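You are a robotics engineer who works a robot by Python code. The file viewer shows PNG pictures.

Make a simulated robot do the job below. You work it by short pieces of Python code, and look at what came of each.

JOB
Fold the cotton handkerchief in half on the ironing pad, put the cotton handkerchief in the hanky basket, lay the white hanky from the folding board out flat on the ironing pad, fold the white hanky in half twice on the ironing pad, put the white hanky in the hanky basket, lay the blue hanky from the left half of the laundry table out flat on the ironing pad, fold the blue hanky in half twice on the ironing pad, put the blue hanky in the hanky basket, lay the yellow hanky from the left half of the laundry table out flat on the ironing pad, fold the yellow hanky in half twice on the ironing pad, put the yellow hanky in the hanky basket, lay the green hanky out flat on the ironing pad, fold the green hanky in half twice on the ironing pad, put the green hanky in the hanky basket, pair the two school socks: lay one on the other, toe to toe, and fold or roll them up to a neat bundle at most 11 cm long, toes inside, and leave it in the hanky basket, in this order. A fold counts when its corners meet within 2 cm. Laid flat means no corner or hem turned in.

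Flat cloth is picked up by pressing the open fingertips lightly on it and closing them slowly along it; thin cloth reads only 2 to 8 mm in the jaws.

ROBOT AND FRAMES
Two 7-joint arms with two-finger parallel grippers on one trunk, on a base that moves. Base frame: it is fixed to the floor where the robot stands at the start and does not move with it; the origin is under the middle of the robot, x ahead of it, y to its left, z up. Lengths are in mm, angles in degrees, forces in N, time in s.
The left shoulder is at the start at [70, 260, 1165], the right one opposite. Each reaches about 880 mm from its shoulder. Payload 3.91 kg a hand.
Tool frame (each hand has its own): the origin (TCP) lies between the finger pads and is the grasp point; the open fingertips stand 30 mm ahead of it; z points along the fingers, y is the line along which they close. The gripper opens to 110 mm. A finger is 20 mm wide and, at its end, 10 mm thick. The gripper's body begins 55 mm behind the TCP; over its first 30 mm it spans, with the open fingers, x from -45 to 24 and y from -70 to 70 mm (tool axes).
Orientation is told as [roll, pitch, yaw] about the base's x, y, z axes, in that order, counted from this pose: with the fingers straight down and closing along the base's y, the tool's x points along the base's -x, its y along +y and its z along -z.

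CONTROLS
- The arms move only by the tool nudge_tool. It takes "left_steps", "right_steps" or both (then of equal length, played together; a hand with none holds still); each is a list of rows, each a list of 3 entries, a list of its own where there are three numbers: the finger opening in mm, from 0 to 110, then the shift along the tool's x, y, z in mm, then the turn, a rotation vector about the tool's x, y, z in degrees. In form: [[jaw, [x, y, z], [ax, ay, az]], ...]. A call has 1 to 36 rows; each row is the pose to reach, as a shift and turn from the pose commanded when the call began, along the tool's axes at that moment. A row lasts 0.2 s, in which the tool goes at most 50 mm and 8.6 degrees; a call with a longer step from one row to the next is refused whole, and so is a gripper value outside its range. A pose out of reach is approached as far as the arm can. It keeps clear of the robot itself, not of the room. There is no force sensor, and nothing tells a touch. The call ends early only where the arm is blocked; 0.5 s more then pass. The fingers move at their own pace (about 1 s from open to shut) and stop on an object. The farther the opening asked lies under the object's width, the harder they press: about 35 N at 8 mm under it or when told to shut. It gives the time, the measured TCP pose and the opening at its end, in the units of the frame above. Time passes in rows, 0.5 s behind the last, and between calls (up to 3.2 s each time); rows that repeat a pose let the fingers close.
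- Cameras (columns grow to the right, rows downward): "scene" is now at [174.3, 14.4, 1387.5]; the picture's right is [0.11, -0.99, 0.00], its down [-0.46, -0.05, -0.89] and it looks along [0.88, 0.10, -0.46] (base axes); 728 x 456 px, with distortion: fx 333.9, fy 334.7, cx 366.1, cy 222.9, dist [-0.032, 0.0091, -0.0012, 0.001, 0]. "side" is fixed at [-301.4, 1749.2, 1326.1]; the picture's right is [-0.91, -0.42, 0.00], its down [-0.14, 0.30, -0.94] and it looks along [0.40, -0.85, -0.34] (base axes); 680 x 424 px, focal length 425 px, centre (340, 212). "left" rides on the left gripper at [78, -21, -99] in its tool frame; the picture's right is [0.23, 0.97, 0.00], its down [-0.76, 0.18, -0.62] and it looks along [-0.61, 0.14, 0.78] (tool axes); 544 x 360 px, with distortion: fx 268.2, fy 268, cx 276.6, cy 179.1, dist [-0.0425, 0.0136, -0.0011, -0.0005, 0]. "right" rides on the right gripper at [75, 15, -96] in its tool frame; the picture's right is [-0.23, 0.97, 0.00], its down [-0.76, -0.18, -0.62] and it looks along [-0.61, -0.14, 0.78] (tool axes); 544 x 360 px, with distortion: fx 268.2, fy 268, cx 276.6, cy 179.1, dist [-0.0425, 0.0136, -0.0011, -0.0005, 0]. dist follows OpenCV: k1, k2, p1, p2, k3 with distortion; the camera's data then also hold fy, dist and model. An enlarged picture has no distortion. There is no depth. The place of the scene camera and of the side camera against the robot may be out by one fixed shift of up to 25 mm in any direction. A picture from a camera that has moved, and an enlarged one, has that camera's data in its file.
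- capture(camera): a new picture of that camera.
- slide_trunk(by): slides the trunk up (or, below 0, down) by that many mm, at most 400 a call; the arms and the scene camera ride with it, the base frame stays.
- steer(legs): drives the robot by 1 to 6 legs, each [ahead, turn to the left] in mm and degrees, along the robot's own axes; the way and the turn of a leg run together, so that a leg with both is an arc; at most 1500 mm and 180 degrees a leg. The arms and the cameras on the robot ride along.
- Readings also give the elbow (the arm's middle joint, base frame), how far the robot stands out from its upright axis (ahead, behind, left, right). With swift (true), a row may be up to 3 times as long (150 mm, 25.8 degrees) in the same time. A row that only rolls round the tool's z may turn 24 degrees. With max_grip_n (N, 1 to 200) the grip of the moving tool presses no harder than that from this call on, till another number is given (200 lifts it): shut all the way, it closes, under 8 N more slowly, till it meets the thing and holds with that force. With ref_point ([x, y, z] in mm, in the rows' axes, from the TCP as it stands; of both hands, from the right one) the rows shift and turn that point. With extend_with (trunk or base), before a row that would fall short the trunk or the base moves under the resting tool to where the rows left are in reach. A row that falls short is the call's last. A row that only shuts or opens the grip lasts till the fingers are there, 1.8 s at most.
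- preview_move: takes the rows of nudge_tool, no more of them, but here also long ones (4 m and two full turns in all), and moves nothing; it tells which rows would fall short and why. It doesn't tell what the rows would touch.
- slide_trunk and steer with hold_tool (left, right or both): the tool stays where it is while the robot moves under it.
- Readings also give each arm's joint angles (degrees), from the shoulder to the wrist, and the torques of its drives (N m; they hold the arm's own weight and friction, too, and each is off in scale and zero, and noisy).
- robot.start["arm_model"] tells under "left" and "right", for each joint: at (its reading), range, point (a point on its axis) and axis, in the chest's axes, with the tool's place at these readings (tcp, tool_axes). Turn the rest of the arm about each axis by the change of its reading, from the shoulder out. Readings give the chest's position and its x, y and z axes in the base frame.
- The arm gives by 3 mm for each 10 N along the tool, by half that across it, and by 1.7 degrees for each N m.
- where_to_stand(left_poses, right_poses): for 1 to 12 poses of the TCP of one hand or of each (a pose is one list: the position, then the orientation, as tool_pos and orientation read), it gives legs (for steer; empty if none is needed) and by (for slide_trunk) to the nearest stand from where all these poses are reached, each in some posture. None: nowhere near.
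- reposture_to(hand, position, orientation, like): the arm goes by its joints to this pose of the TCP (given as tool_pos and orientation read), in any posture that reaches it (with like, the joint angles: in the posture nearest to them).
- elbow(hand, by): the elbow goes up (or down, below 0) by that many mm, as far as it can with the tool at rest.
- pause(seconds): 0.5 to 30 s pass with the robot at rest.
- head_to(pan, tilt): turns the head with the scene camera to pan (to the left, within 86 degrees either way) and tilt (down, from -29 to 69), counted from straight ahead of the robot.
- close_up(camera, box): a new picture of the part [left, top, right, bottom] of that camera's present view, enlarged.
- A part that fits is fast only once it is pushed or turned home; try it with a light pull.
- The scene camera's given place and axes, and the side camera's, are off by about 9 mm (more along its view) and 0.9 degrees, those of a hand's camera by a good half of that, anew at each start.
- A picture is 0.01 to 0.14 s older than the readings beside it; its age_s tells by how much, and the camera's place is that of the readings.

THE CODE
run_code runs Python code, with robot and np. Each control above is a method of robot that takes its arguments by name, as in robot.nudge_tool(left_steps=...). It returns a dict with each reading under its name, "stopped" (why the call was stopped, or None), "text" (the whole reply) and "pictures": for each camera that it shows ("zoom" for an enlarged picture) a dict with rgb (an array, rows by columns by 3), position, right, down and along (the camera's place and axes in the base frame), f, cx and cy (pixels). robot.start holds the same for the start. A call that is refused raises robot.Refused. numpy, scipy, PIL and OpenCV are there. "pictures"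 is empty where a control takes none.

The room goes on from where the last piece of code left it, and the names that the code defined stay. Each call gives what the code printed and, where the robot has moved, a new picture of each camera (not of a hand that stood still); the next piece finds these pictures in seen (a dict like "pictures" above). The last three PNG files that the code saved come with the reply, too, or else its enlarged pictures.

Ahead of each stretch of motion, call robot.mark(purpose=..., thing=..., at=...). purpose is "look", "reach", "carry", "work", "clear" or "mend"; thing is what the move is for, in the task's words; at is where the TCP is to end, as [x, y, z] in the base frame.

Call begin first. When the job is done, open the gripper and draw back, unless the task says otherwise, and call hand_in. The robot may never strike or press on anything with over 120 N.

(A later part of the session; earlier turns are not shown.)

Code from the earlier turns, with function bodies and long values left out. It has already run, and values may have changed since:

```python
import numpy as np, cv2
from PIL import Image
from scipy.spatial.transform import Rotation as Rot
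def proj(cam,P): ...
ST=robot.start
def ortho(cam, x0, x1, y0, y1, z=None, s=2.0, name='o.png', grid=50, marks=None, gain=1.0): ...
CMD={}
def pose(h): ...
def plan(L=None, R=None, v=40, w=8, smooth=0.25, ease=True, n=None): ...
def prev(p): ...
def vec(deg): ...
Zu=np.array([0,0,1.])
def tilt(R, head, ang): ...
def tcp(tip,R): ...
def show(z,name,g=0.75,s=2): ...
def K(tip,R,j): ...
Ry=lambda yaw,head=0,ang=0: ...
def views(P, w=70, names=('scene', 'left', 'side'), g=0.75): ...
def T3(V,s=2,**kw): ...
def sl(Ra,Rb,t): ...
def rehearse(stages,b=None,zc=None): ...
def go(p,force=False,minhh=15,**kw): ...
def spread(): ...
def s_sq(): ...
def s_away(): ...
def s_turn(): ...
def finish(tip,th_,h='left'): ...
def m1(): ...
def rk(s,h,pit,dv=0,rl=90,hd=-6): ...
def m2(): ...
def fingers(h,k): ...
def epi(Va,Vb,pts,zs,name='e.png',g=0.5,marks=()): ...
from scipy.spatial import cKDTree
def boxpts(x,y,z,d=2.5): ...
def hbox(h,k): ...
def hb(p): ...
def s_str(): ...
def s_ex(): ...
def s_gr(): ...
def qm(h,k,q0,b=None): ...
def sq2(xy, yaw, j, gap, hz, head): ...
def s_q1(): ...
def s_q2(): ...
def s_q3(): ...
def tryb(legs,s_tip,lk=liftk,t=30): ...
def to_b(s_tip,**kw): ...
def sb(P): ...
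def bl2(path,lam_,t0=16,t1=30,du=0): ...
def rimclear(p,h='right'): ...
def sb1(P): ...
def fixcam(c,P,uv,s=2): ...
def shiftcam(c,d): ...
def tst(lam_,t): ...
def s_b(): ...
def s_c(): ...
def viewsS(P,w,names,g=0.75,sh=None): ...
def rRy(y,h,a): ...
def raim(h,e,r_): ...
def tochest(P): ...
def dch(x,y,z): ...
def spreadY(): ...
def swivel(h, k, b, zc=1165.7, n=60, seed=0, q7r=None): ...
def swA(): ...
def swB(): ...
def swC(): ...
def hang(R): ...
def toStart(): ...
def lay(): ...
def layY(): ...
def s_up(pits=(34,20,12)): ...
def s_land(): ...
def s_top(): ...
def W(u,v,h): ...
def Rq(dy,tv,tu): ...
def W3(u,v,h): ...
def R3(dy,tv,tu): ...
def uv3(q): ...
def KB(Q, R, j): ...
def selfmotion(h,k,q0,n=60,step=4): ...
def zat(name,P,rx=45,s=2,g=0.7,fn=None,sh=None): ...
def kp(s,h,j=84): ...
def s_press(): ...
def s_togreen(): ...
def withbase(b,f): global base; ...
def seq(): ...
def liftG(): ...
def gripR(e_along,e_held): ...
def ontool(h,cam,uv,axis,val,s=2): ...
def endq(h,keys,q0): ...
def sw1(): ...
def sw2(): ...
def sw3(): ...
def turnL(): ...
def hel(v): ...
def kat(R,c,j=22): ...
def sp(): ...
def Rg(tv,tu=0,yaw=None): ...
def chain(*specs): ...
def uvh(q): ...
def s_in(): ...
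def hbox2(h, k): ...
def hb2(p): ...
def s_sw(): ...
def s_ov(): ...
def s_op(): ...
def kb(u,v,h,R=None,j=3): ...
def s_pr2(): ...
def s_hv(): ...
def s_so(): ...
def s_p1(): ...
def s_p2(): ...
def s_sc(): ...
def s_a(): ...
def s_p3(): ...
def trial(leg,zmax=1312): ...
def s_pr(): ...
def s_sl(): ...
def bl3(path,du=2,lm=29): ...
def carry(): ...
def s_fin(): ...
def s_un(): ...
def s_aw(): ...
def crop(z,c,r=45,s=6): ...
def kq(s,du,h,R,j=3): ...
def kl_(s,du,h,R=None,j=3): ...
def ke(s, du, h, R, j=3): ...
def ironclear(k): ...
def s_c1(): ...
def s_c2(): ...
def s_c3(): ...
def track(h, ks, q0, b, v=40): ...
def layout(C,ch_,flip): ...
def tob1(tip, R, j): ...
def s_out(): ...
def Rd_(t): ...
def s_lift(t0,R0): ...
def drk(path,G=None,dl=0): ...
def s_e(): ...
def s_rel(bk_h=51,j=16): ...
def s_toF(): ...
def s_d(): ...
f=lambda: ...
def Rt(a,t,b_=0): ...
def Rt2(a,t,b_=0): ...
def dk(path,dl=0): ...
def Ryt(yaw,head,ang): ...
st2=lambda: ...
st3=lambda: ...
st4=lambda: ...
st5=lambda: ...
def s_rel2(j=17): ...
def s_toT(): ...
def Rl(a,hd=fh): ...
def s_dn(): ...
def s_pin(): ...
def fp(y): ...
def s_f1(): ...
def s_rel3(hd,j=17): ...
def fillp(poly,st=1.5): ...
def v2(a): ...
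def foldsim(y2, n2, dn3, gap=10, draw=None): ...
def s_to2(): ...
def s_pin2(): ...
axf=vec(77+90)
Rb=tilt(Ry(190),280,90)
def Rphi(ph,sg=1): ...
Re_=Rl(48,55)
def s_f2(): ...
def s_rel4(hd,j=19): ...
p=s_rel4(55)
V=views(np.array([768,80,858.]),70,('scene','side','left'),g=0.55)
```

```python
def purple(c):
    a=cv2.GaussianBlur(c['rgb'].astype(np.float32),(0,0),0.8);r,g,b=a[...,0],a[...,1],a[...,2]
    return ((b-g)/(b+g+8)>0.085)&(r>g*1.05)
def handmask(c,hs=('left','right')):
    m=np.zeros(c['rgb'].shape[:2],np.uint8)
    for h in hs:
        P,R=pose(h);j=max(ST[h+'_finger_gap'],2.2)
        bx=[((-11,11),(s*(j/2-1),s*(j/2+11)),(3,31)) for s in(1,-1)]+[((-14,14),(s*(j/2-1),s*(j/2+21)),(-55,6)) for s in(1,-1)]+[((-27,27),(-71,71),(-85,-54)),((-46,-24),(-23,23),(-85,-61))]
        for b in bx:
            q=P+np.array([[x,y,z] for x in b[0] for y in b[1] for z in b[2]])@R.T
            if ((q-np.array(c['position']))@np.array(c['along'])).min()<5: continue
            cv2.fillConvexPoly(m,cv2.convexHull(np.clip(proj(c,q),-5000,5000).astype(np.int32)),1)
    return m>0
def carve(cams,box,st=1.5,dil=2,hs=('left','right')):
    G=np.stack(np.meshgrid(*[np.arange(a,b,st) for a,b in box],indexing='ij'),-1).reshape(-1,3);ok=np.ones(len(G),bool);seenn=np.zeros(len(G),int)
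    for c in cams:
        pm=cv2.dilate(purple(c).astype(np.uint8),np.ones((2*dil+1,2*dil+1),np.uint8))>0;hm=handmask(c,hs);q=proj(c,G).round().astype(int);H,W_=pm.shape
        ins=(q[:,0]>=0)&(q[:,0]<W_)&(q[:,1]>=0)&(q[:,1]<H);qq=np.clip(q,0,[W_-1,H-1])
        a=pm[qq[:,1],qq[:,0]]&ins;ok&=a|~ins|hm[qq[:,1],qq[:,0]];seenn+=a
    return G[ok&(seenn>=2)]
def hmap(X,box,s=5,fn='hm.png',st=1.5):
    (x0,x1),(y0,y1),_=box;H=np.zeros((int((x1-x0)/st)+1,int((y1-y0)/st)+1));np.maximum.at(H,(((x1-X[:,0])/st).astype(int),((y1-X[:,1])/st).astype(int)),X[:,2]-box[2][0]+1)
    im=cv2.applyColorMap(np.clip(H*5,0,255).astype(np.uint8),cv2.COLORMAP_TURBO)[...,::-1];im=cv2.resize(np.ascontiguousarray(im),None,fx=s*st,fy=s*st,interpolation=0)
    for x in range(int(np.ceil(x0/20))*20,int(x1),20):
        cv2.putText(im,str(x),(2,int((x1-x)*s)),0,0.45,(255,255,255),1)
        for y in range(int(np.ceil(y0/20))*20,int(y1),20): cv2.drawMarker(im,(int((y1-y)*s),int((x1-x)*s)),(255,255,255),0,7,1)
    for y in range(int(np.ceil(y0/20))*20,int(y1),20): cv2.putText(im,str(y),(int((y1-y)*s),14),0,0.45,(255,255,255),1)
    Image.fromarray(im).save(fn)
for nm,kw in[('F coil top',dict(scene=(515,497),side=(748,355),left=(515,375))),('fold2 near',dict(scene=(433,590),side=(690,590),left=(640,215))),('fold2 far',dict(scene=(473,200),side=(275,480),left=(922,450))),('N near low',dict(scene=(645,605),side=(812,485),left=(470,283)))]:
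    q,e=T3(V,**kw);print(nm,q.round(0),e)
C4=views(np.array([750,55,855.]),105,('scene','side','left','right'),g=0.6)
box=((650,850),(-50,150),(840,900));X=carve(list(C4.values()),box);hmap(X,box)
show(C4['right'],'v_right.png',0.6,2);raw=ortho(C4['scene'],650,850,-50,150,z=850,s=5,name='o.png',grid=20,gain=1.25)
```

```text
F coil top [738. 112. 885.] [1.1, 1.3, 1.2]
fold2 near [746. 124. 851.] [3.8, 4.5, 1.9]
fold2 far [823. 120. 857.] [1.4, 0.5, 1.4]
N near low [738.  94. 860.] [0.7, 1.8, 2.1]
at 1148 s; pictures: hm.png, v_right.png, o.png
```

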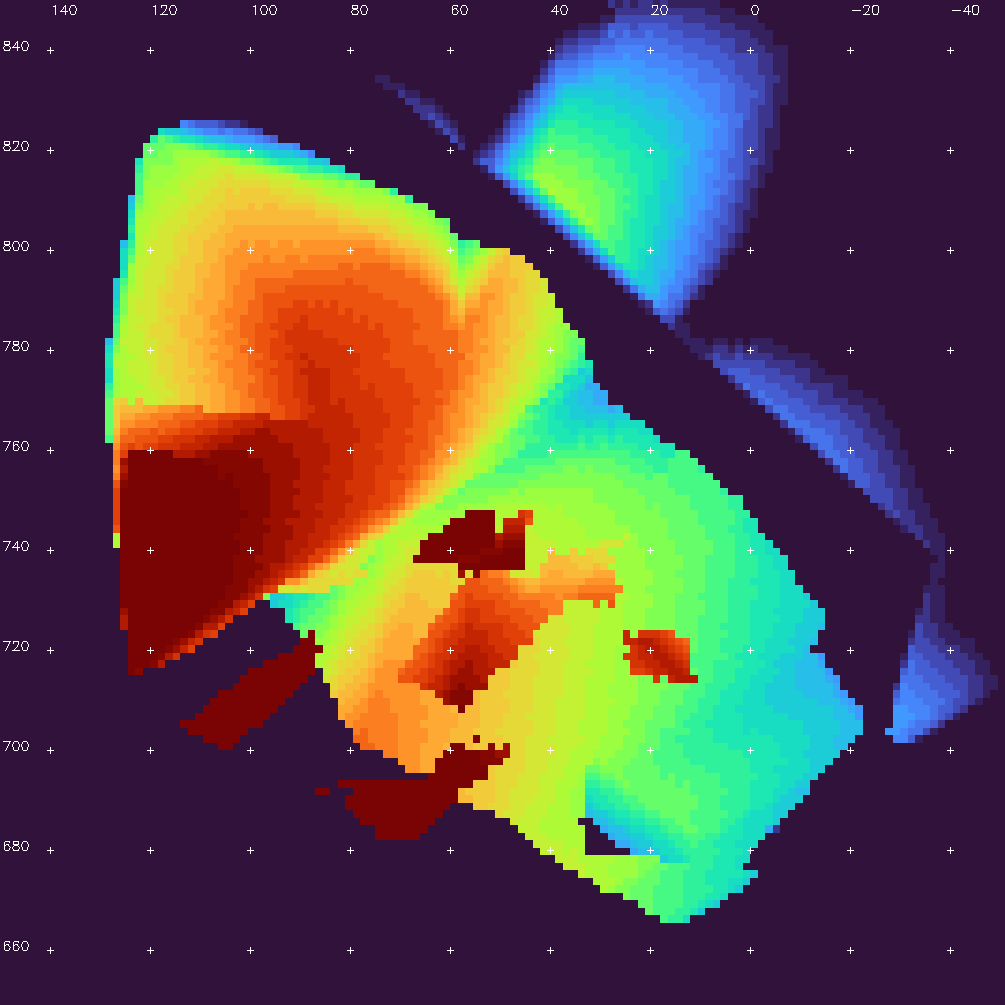

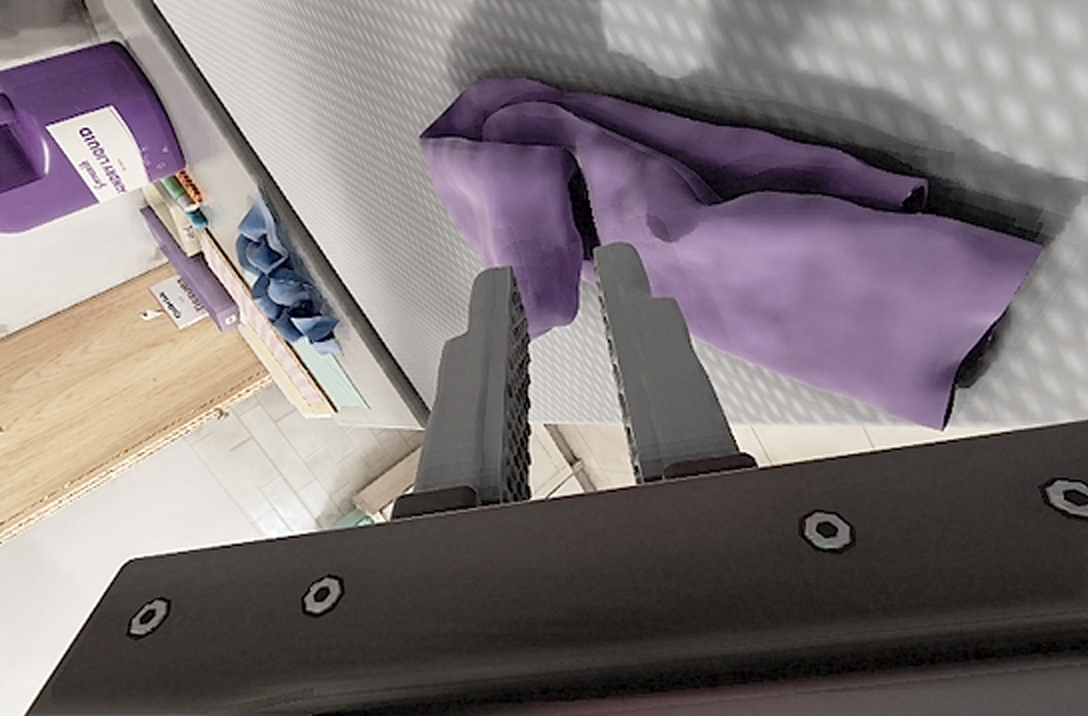

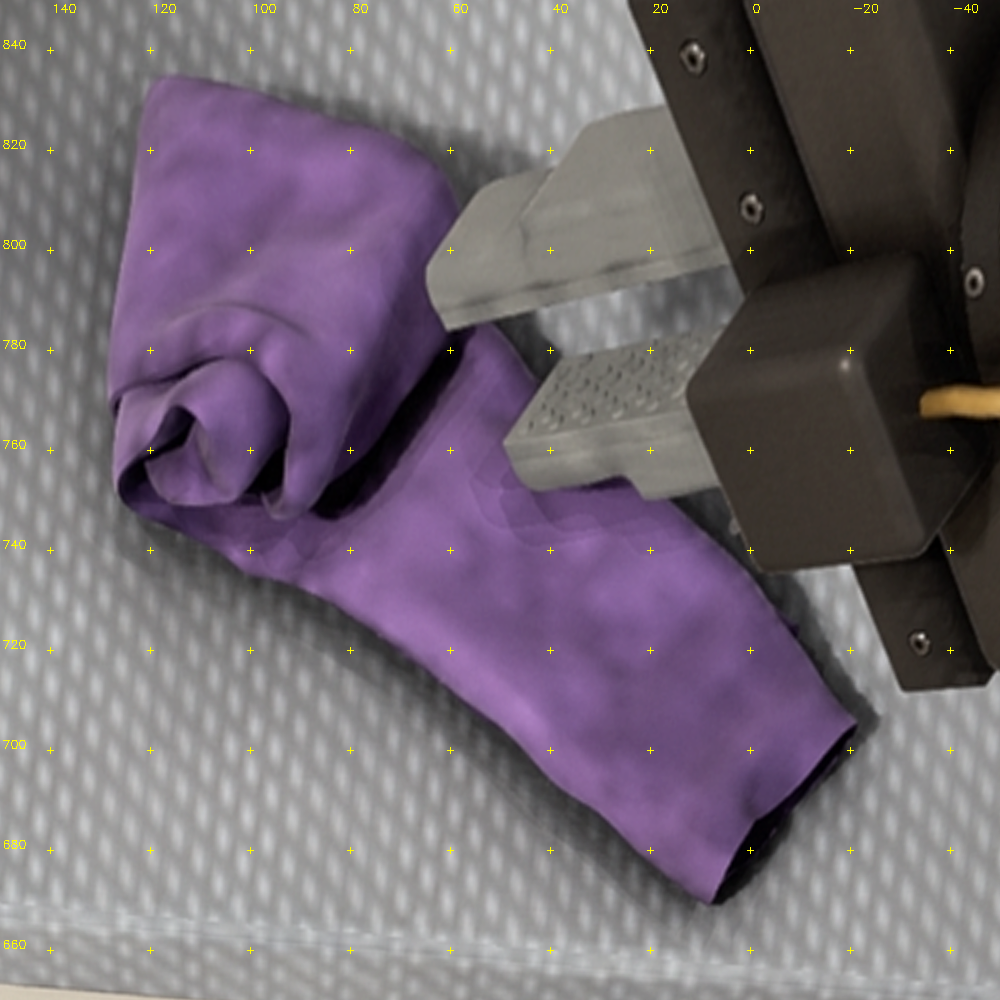

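```python
lh=79;u_=vec(lh);ap=np.array([790,125,0.])
Rp3=Ry(lh+90,lh+180,12);t3=ap-u_*7+np.array([1.2,0,844.8])
def s_to3():
    R0_=CMD['right'][1]
    return plan(R=[K((757,62,918),sl(R0_,Rp3,0.3),28),K((781,104,918),sl(R0_,Rp3,0.85),36),K(t3+Zu*48+u_*3,Rp3,36),K(t3+Zu*15+u_*1,Rp3,36),K(t3,Rp3,36)],v=24,w=8)
def s_pin3():
    rows=[K(t3,Rp3,36)]
    for j in[31,26,21,16,11,6,0,0]:
        f=(36-max(j,10))/26
        rows.append(K(t3-u_*0.85*(36-max(j,10))/2+Zu*2.2*f,Rp3,j))
    return {'right':rows}
Rb3=tilt(Ry(lh+90),lh+180,90);ax3=vec(54+90)
def Rph3(ph): return Rot.from_rotvec(-ax3*np.radians(ph)).as_matrix()@Rb3
Re_=Rl(40,40)
def s_f3():
    R0_=CMD['right'][1]
    return plan(R=[K((788,106,862),sl(R0_,Rph3(90),0.3),0),K((779,94,887),sl(R0_,Rph3(93),0.7),0),K((760,75,902),Rph3(102),0),K((735,48,899),sl(Rph3(116),Re_,0.35),0),K((717,29,886),sl(Rph3(126),Re_,0.75),0),K((708,20,873),Re_,0)],v=14,w=6)
rehearse([('to',s_to3),('pin',s_pin3),('f3',s_f3),('rel',lambda:s_rel4(40,21))])
p=s_to3();Xr=X[(X[:,0]>765)&(X[:,1]>40)|((X[:,0]>735)&(X[:,1]>88)&(X[:,2]<887))];T_=cKDTree(Xr);print([T_.query(hbox2('right',k))[0].min().round() for k in p['right']])
```

```text
to 12 rows, hh 256
right {'wall': 116, 'back': 345, 'shelf': 263, 'top': 62, 'err': 0} end q [ 103.   -4. -131.   68.  -68.   29.    6.] elbow [ 679.  -11. 1232.]
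   right margin [58, 19, 16, 15, 13, 83, 140] err 0.5
pin 9 rows, hh 260
right {'wall': 361, 'back': 346, 'shelf': 293, 'top': 69, 'err': 0} end q [ 104.   -2. -130.   71.  -68.   28.    7.] elbow [ 683.  -23. 1237.]
   right margin [66, 19, 16, 66, 16, 86, 165] err 0.4
f3 16 rows, hh 240
right {'wall': 161, 'back': 353, 'shelf': 263, 'top': 50, 'err': 0} end q [  98.   41. -117.  140.  -52.  -49.   61.] elbow [ 688. -299. 1193.]
   right margin [58, 22, 18, 4, 11, 66, 90] err 0.1
rel 5 rows, hh 368
right {'wall': 161, 'back': 455, 'shelf': 312, 'top': 54, 'err': 6} end q [ 117.   33. -147.  144.  -24.  -50.   55.] elbow [ 678. -264. 1291.]
   right margin [53, 56, 0, 0, 30, 65, 108] err 6.0
[np.float64(22.0), np.float64(28.0), np.float64(33.0), np.float64(32.0), np.float64(30.0), np.float64(30.0), np.float64(30.0), np.float64(26.0), np.float64(15.0), np.float64(0.0), np.float64(0.0), np.float64(0.0)]
at 1148 s; pictures: none, as the robot has not moved
```

```python
robot.mark(purpose='reach',thing='back edge of the sock roll',at=[float(x) for x in tcp(t3,Rp3).round(0)])
go(chain(s_to3,s_pin3))
V=views(np.array([778,92,856.]),62,('scene','side','right'),g=0.55)
```

```text
right {'wall': 116, 'back': 345, 'shelf': 263, 'top': 62, 'err': 0} end q [ 104.   -2. -130.   71.  -68.   28.    7.] elbow [ 683.  -23. 1237.]
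21 rows; every row is in reach
left [ 579.5  414.3 1085.5] [5.7, -29.6, -40.8] gap 38.2 err [-0.9 -0.4  0.4] 0.1 q [116, 53, -88, 134, -71, 8, 122] tq [15.63, -3.65, 7.71, -2.71] elb [337.0, 676.0, 1278.0]
right [787.9 113.8 877.5] [12.1, -0.2, 169.1] gap 6.1 err [-1.   0.4  1.2] 0.2 q [104, -2, -129, 71, -69, 28, 6] tq [23.1, 1.1, 4.31, -3.61] elb [684.0, -24.0, 1236.0]
t 1152.9 chest [198.6, 72.7, 1163.9]
at 1153 s; pictures: scene, right, side, v_scene.png, v_side.png, v_right.png
```

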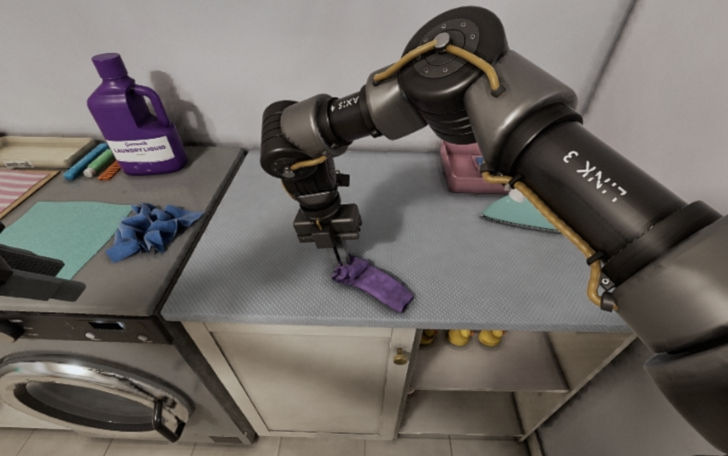

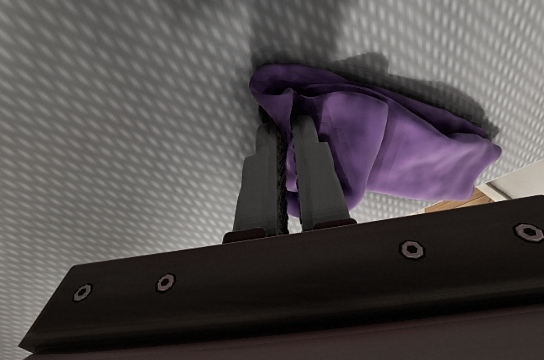

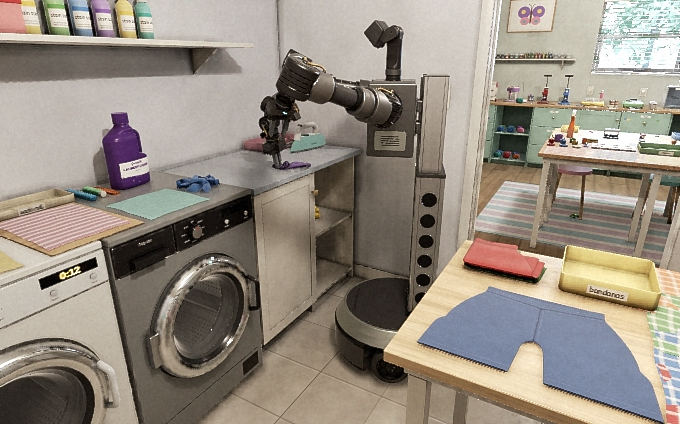

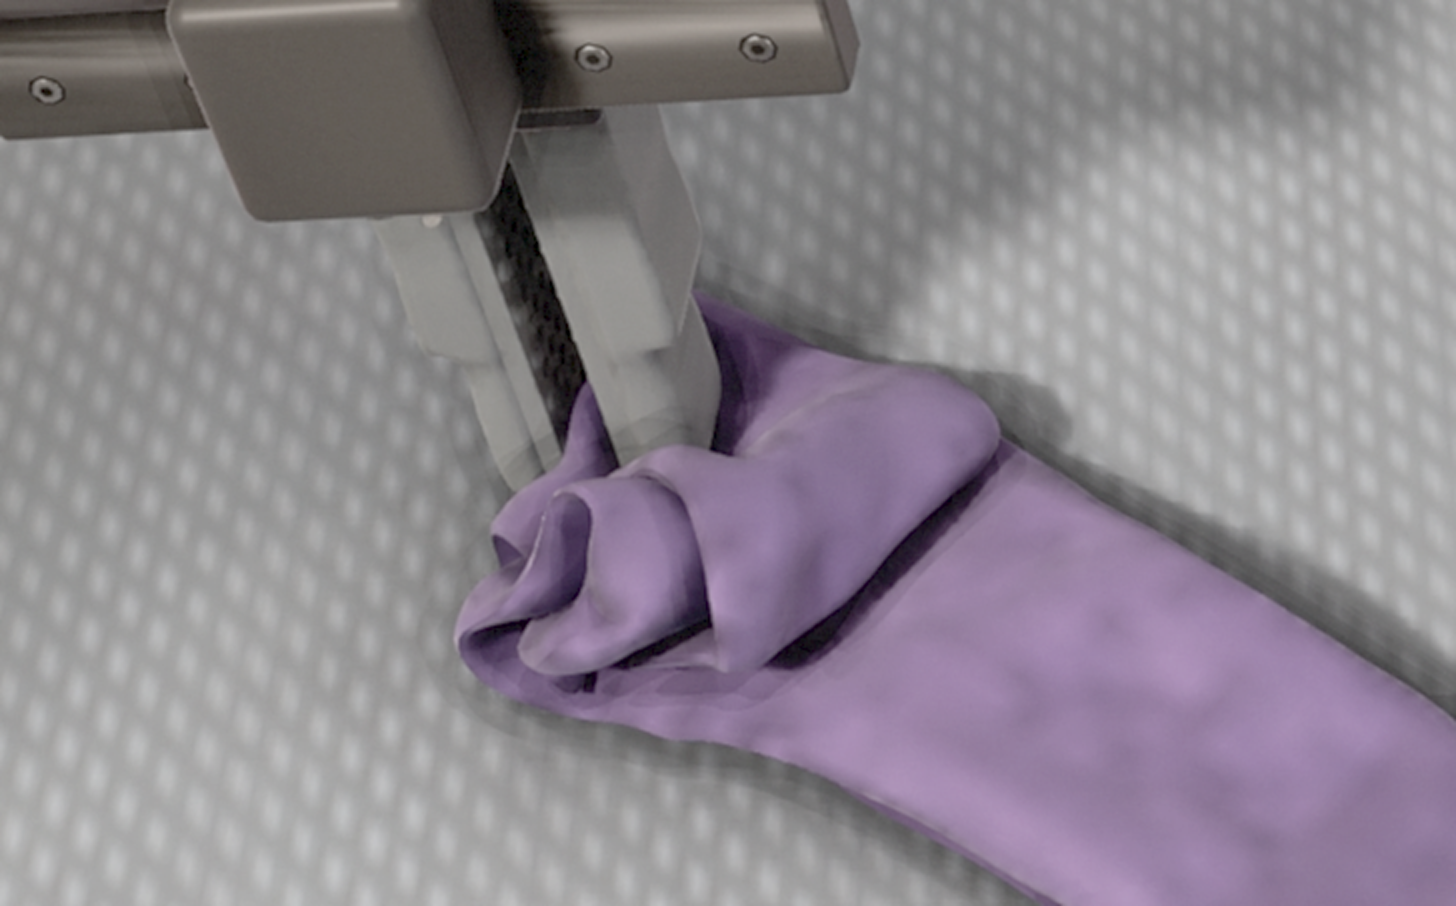

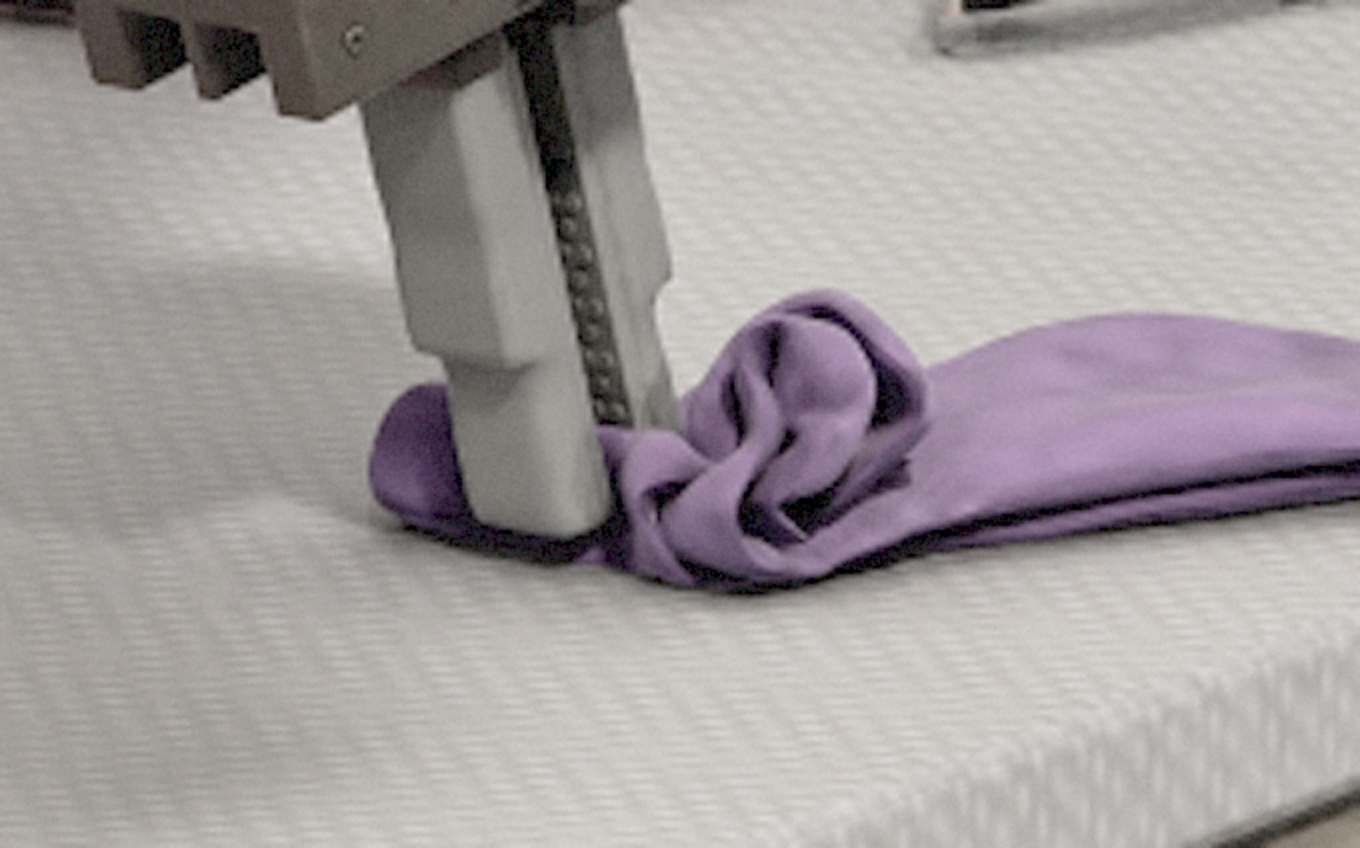

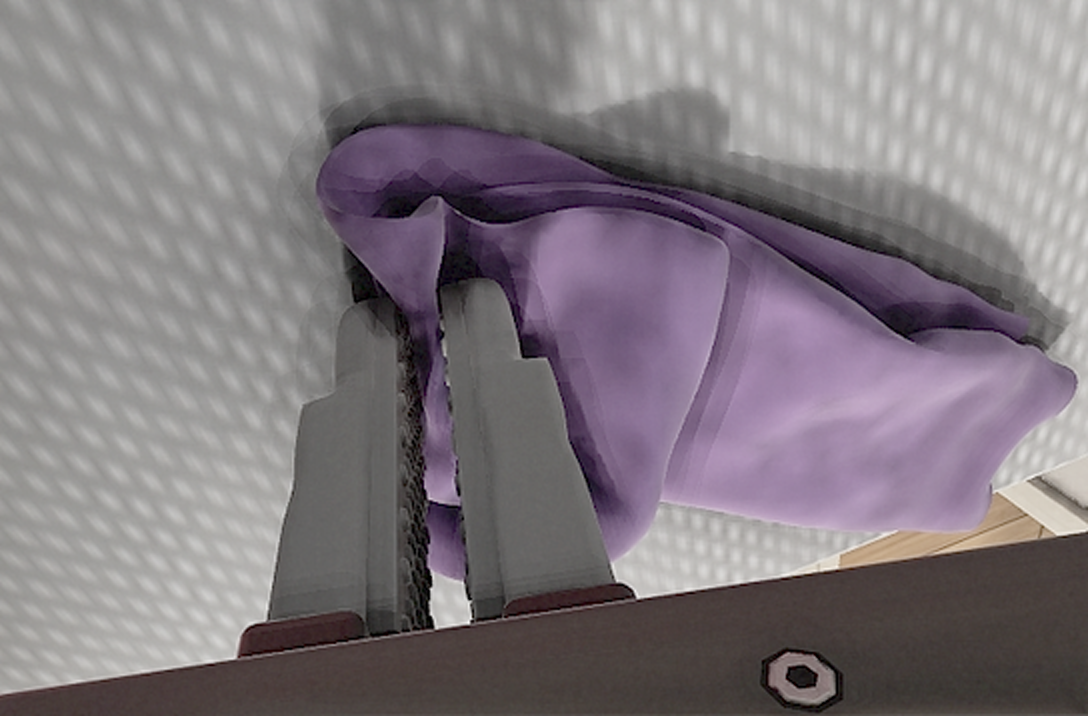

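```python
Re_=Rl(36,42)
def s_f3():
    R0_=CMD['right'][1]
    return plan(R=[K((787,106,862),sl(R0_,Rph3(90),0.3),0),K((778,93,887),sl(R0_,Rph3(93),0.7),0),K((759,74,902),Rph3(100),0),K((735,48,899),sl(Rph3(112),Re_,0.35),0),K((718,29,887),sl(Rph3(122),Re_,0.75),0),K((709,20,875),Re_,0)],v=14,w=6)
rehearse([('f3',s_f3)])
robot.mark(purpose='work',thing='school socks: last turn of the roll, onto the cuffs',at=[float(x) for x in s_f3()['right'][-1][0].round(0)])
go(s_f3())
V=views(np.array([720,35,858.]),68,('scene','side','left'),g=0.55)
```

```text
f3 15 rows, hh 239
right {'wall': 163, 'back': 353, 'shelf': 263, 'top': 59, 'err': 0} end q [ 101.   41. -117.  138.  -53.  -42.   60.] elbow [ 687. -297. 1207.]
   right margin [58, 22, 19, 6, 10, 73, 94] err 0.4
right {'wall': 163, 'back': 353, 'shelf': 263, 'top': 59, 'err': 0} end q [ 101.   41. -117.  138.  -53.  -42.   60.] elbow [ 687. -297. 1207.]
15 rows; every row is in reach
left [ 579.6  414.1 1085.6] [5.7, -29.6, -40.7] gap 38.2 err [-0.8 -0.6  0.5] 0.1 q [117, 53, -88, 134, -71, 8, 122] tq [16.78, -5.26, 7.33, -2.96] elb [336.9, 676.0, 1277.0]
right [695.3   7.9 900.3] [-36.2, 0.1, 131.9] gap 5.8 err [-0.6 -0.3  1. ] 0.2 q [102, 41, -118, 139, -53, -42, 60] tq [16.88, -2.28, 5.5, 0.08] elb [688.0, -295.0, 1210.0]
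t 1156.3 chest [198.7, 72.4, 1163.4]
at 1157 s; pictures: scene, right, side, v_scene.png, v_side.png, v_left.png
```

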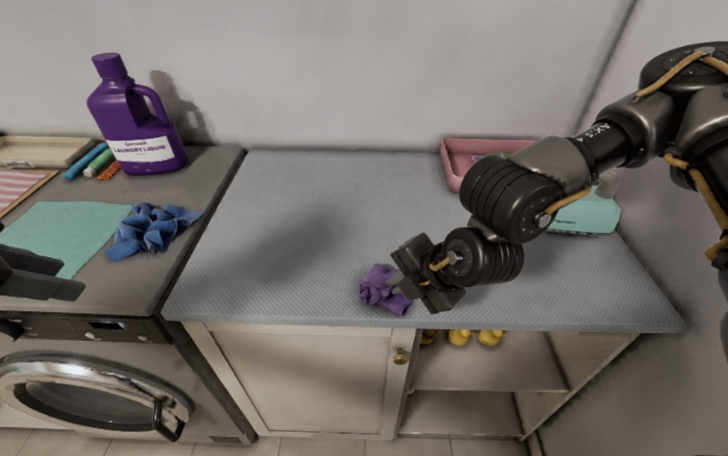

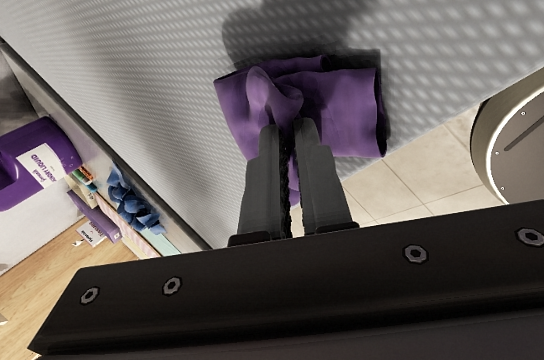

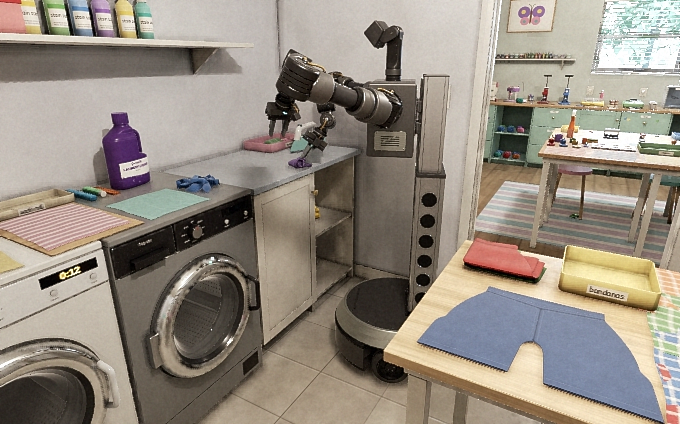

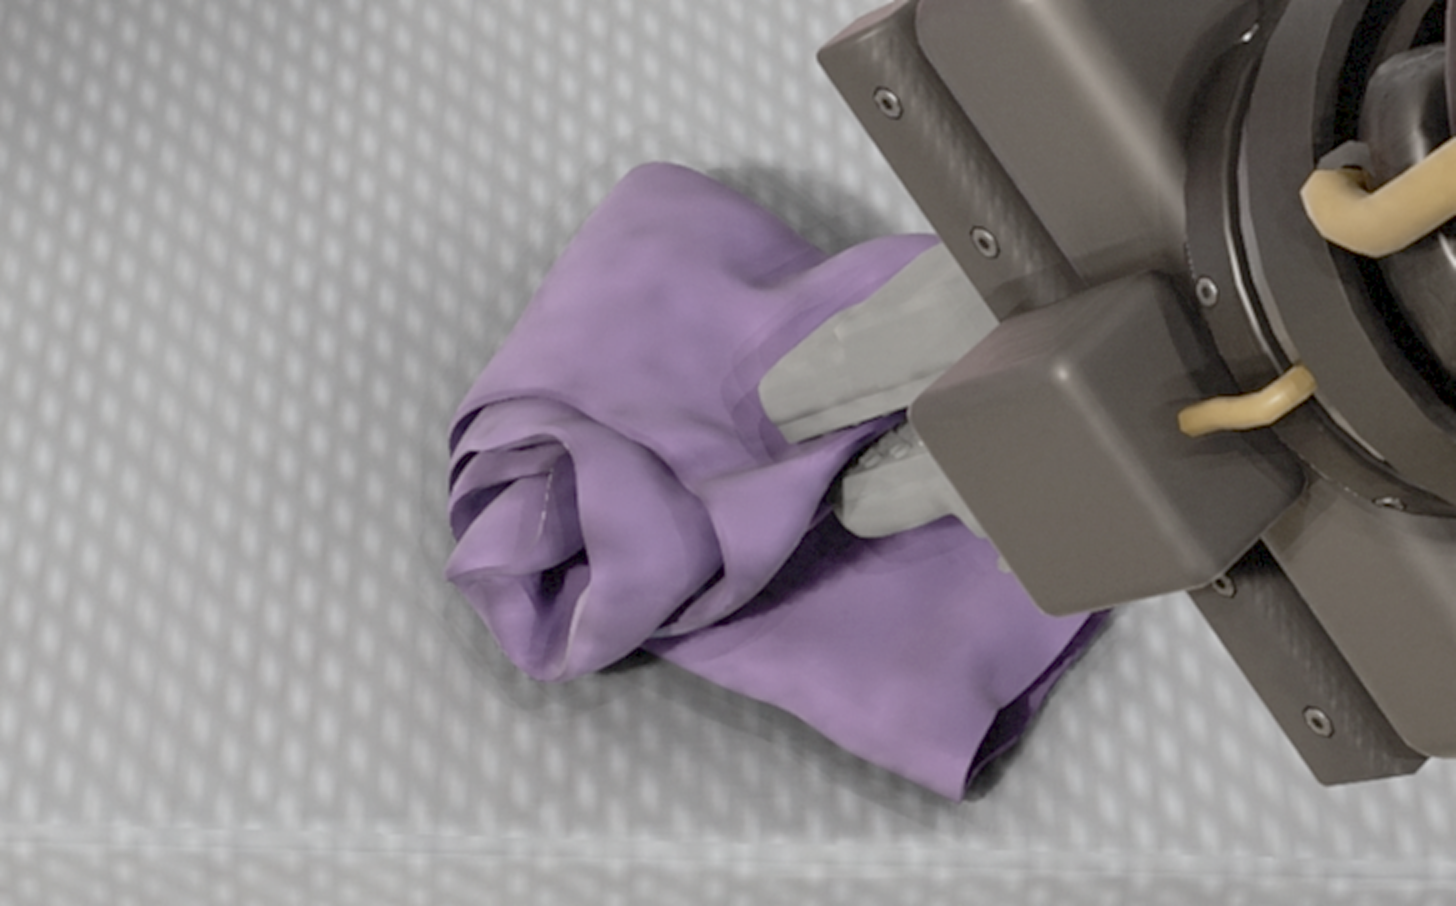

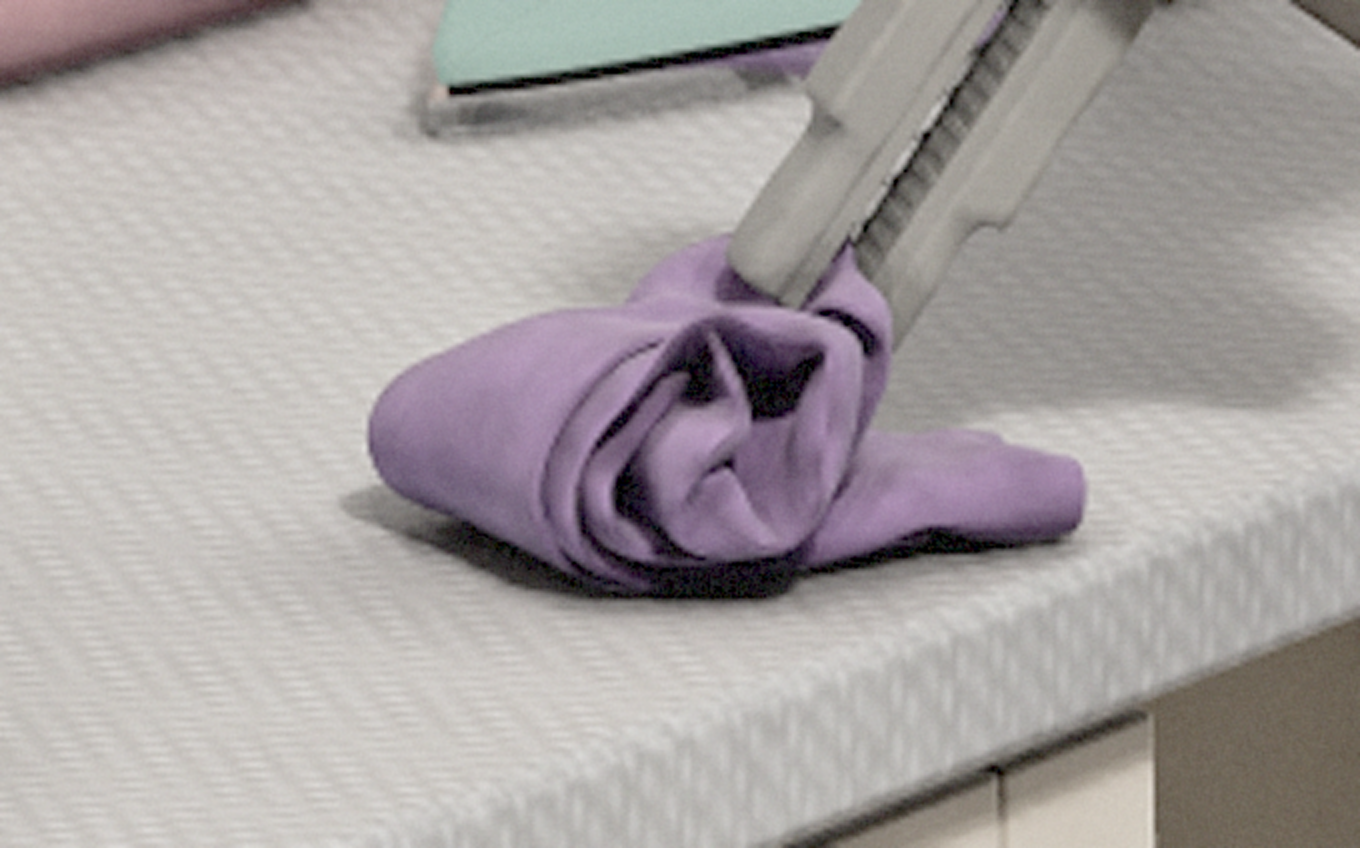

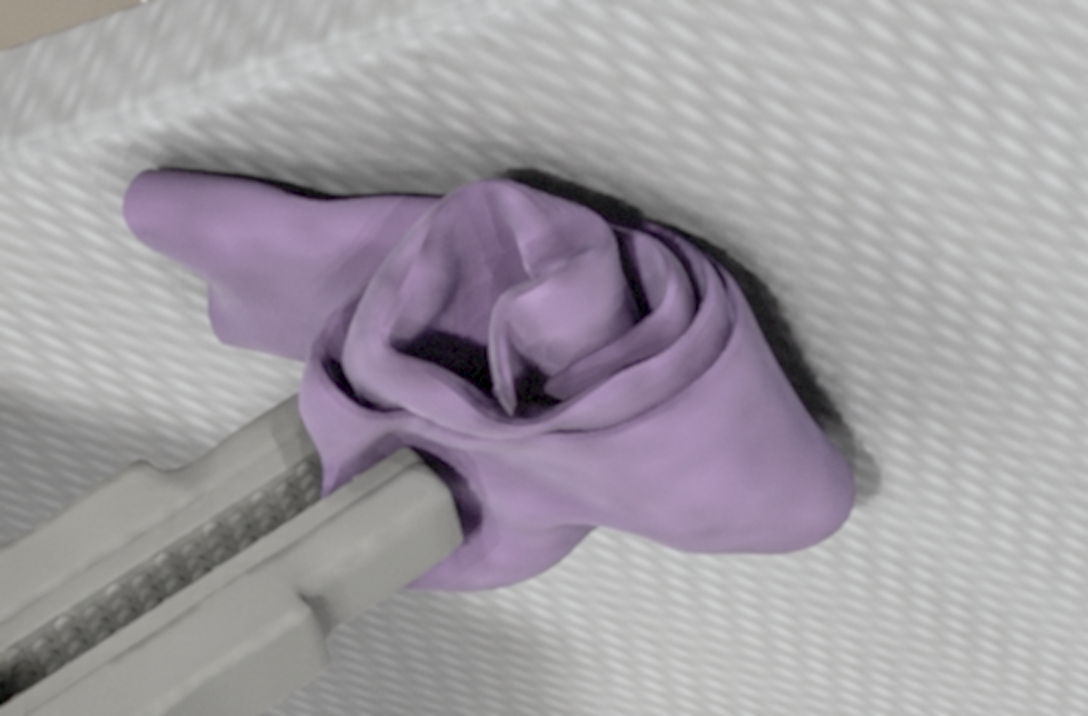

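```python
for nm,kw in[('rear far',dict(scene=(640,168),side=(372,420),left=(852,490))),('cuff near',dict(scene=(968,780),side=(1080,490),left=(125,205))),('near end low',dict(scene=(550,678),side=(775,550),left=(500,183))),('near end rear',dict(scene=(449,578),side=(735,467),left=(532,277)))]:
    q,e=T3(V,**kw);print(nm,q.round(0),e)
def s_f4(): return plan(R=[K((703,7,873),Rl(33,44),0),K((697,-4,867),Rl(31,45),0)],v=8,w=6)
rehearse([('f4',s_f4)]);_=prev(s_f4())
```

```text
rear far [775.  44. 857.] [2.0, 0.7, 2.4]
cuff near [667.   6. 851.] [0.8, 2.2, 2.5]
near end low [689.  64. 850.] [0.9, 1.1, 1.4]
near end rear [690.  77. 869.] [2.2, 3.7, 2.8]
f4 5 rows, hh 372
right {'wall': 141, 'back': 458, 'shelf': 347, 'top': 60, 'err': 0} end q [ 102.   44. -118.  139.  -53.  -35.   55.] elbow [ 678. -318. 1210.]
   right margin [68, 65, 29, 5, 31, 75, 113] err 0.2
5 rows; every row is in reach
at 1157 s; pictures: scene, side
```

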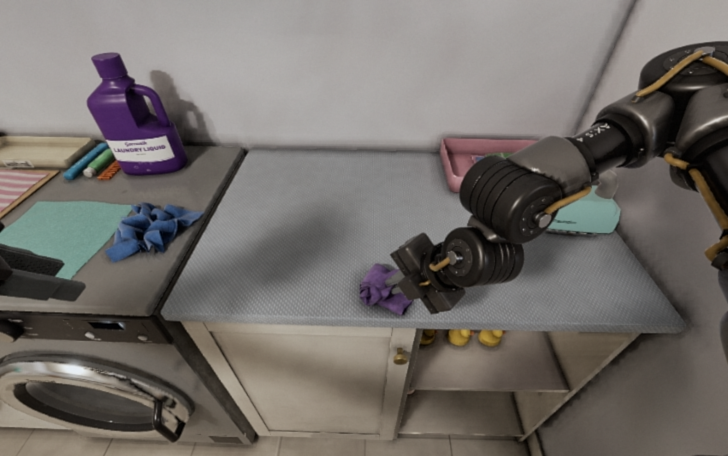

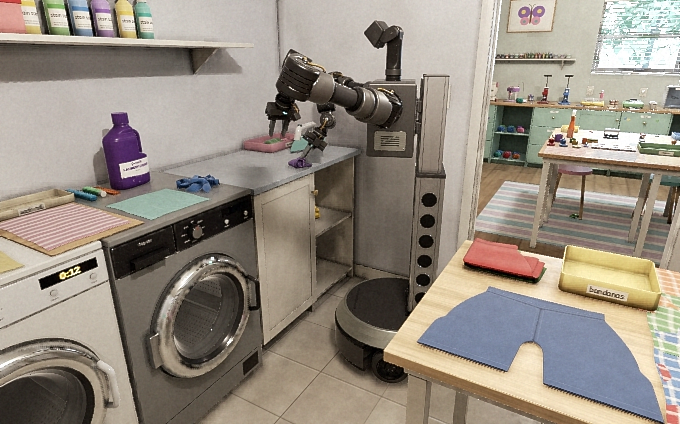

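```python
robot.mark(purpose='work',thing='school socks: last turn of the roll, onto the cuffs',at=[float(x) for x in s_f4()['right'][-1][0].round(0)])
go(s_f4())
V=views(np.array([715,25,858.]),68,('scene','side','left'),g=0.55)
```

```text
right {'wall': 141, 'back': 458, 'shelf': 347, 'top': 60, 'err': 0} end q [ 102.   44. -118.  139.  -53.  -35.   55.] elbow [ 678. -318. 1210.]
5 rows; every row is in reach
left [ 579.5  414.1 1085.6] [5.7, -29.6, -40.8] gap 38.2 err [-0.9 -0.6  0.5] 0.1 q [117, 53, -88, 134, -71, 8, 122] tq [16.68, -4.46, 6.77, -2.25] elb [337.0, 676.0, 1278.0]
right [684.9 -15.5 893. ] [-31.3, 0.1, 134.7] gap 5.8 err [-1.2 -0.6  0.3] 0.4 q [102, 44, -118, 139, -53, -36, 55] tq [16.37, -2.29, 6.19, -0.24] elb [678.0, -319.0, 1209.0]
t 1157.9 chest [198.6, 72.5, 1163.4]
at 1158 s; pictures: scene, right, side, v_scene.png, v_side.png, v_left.png
```

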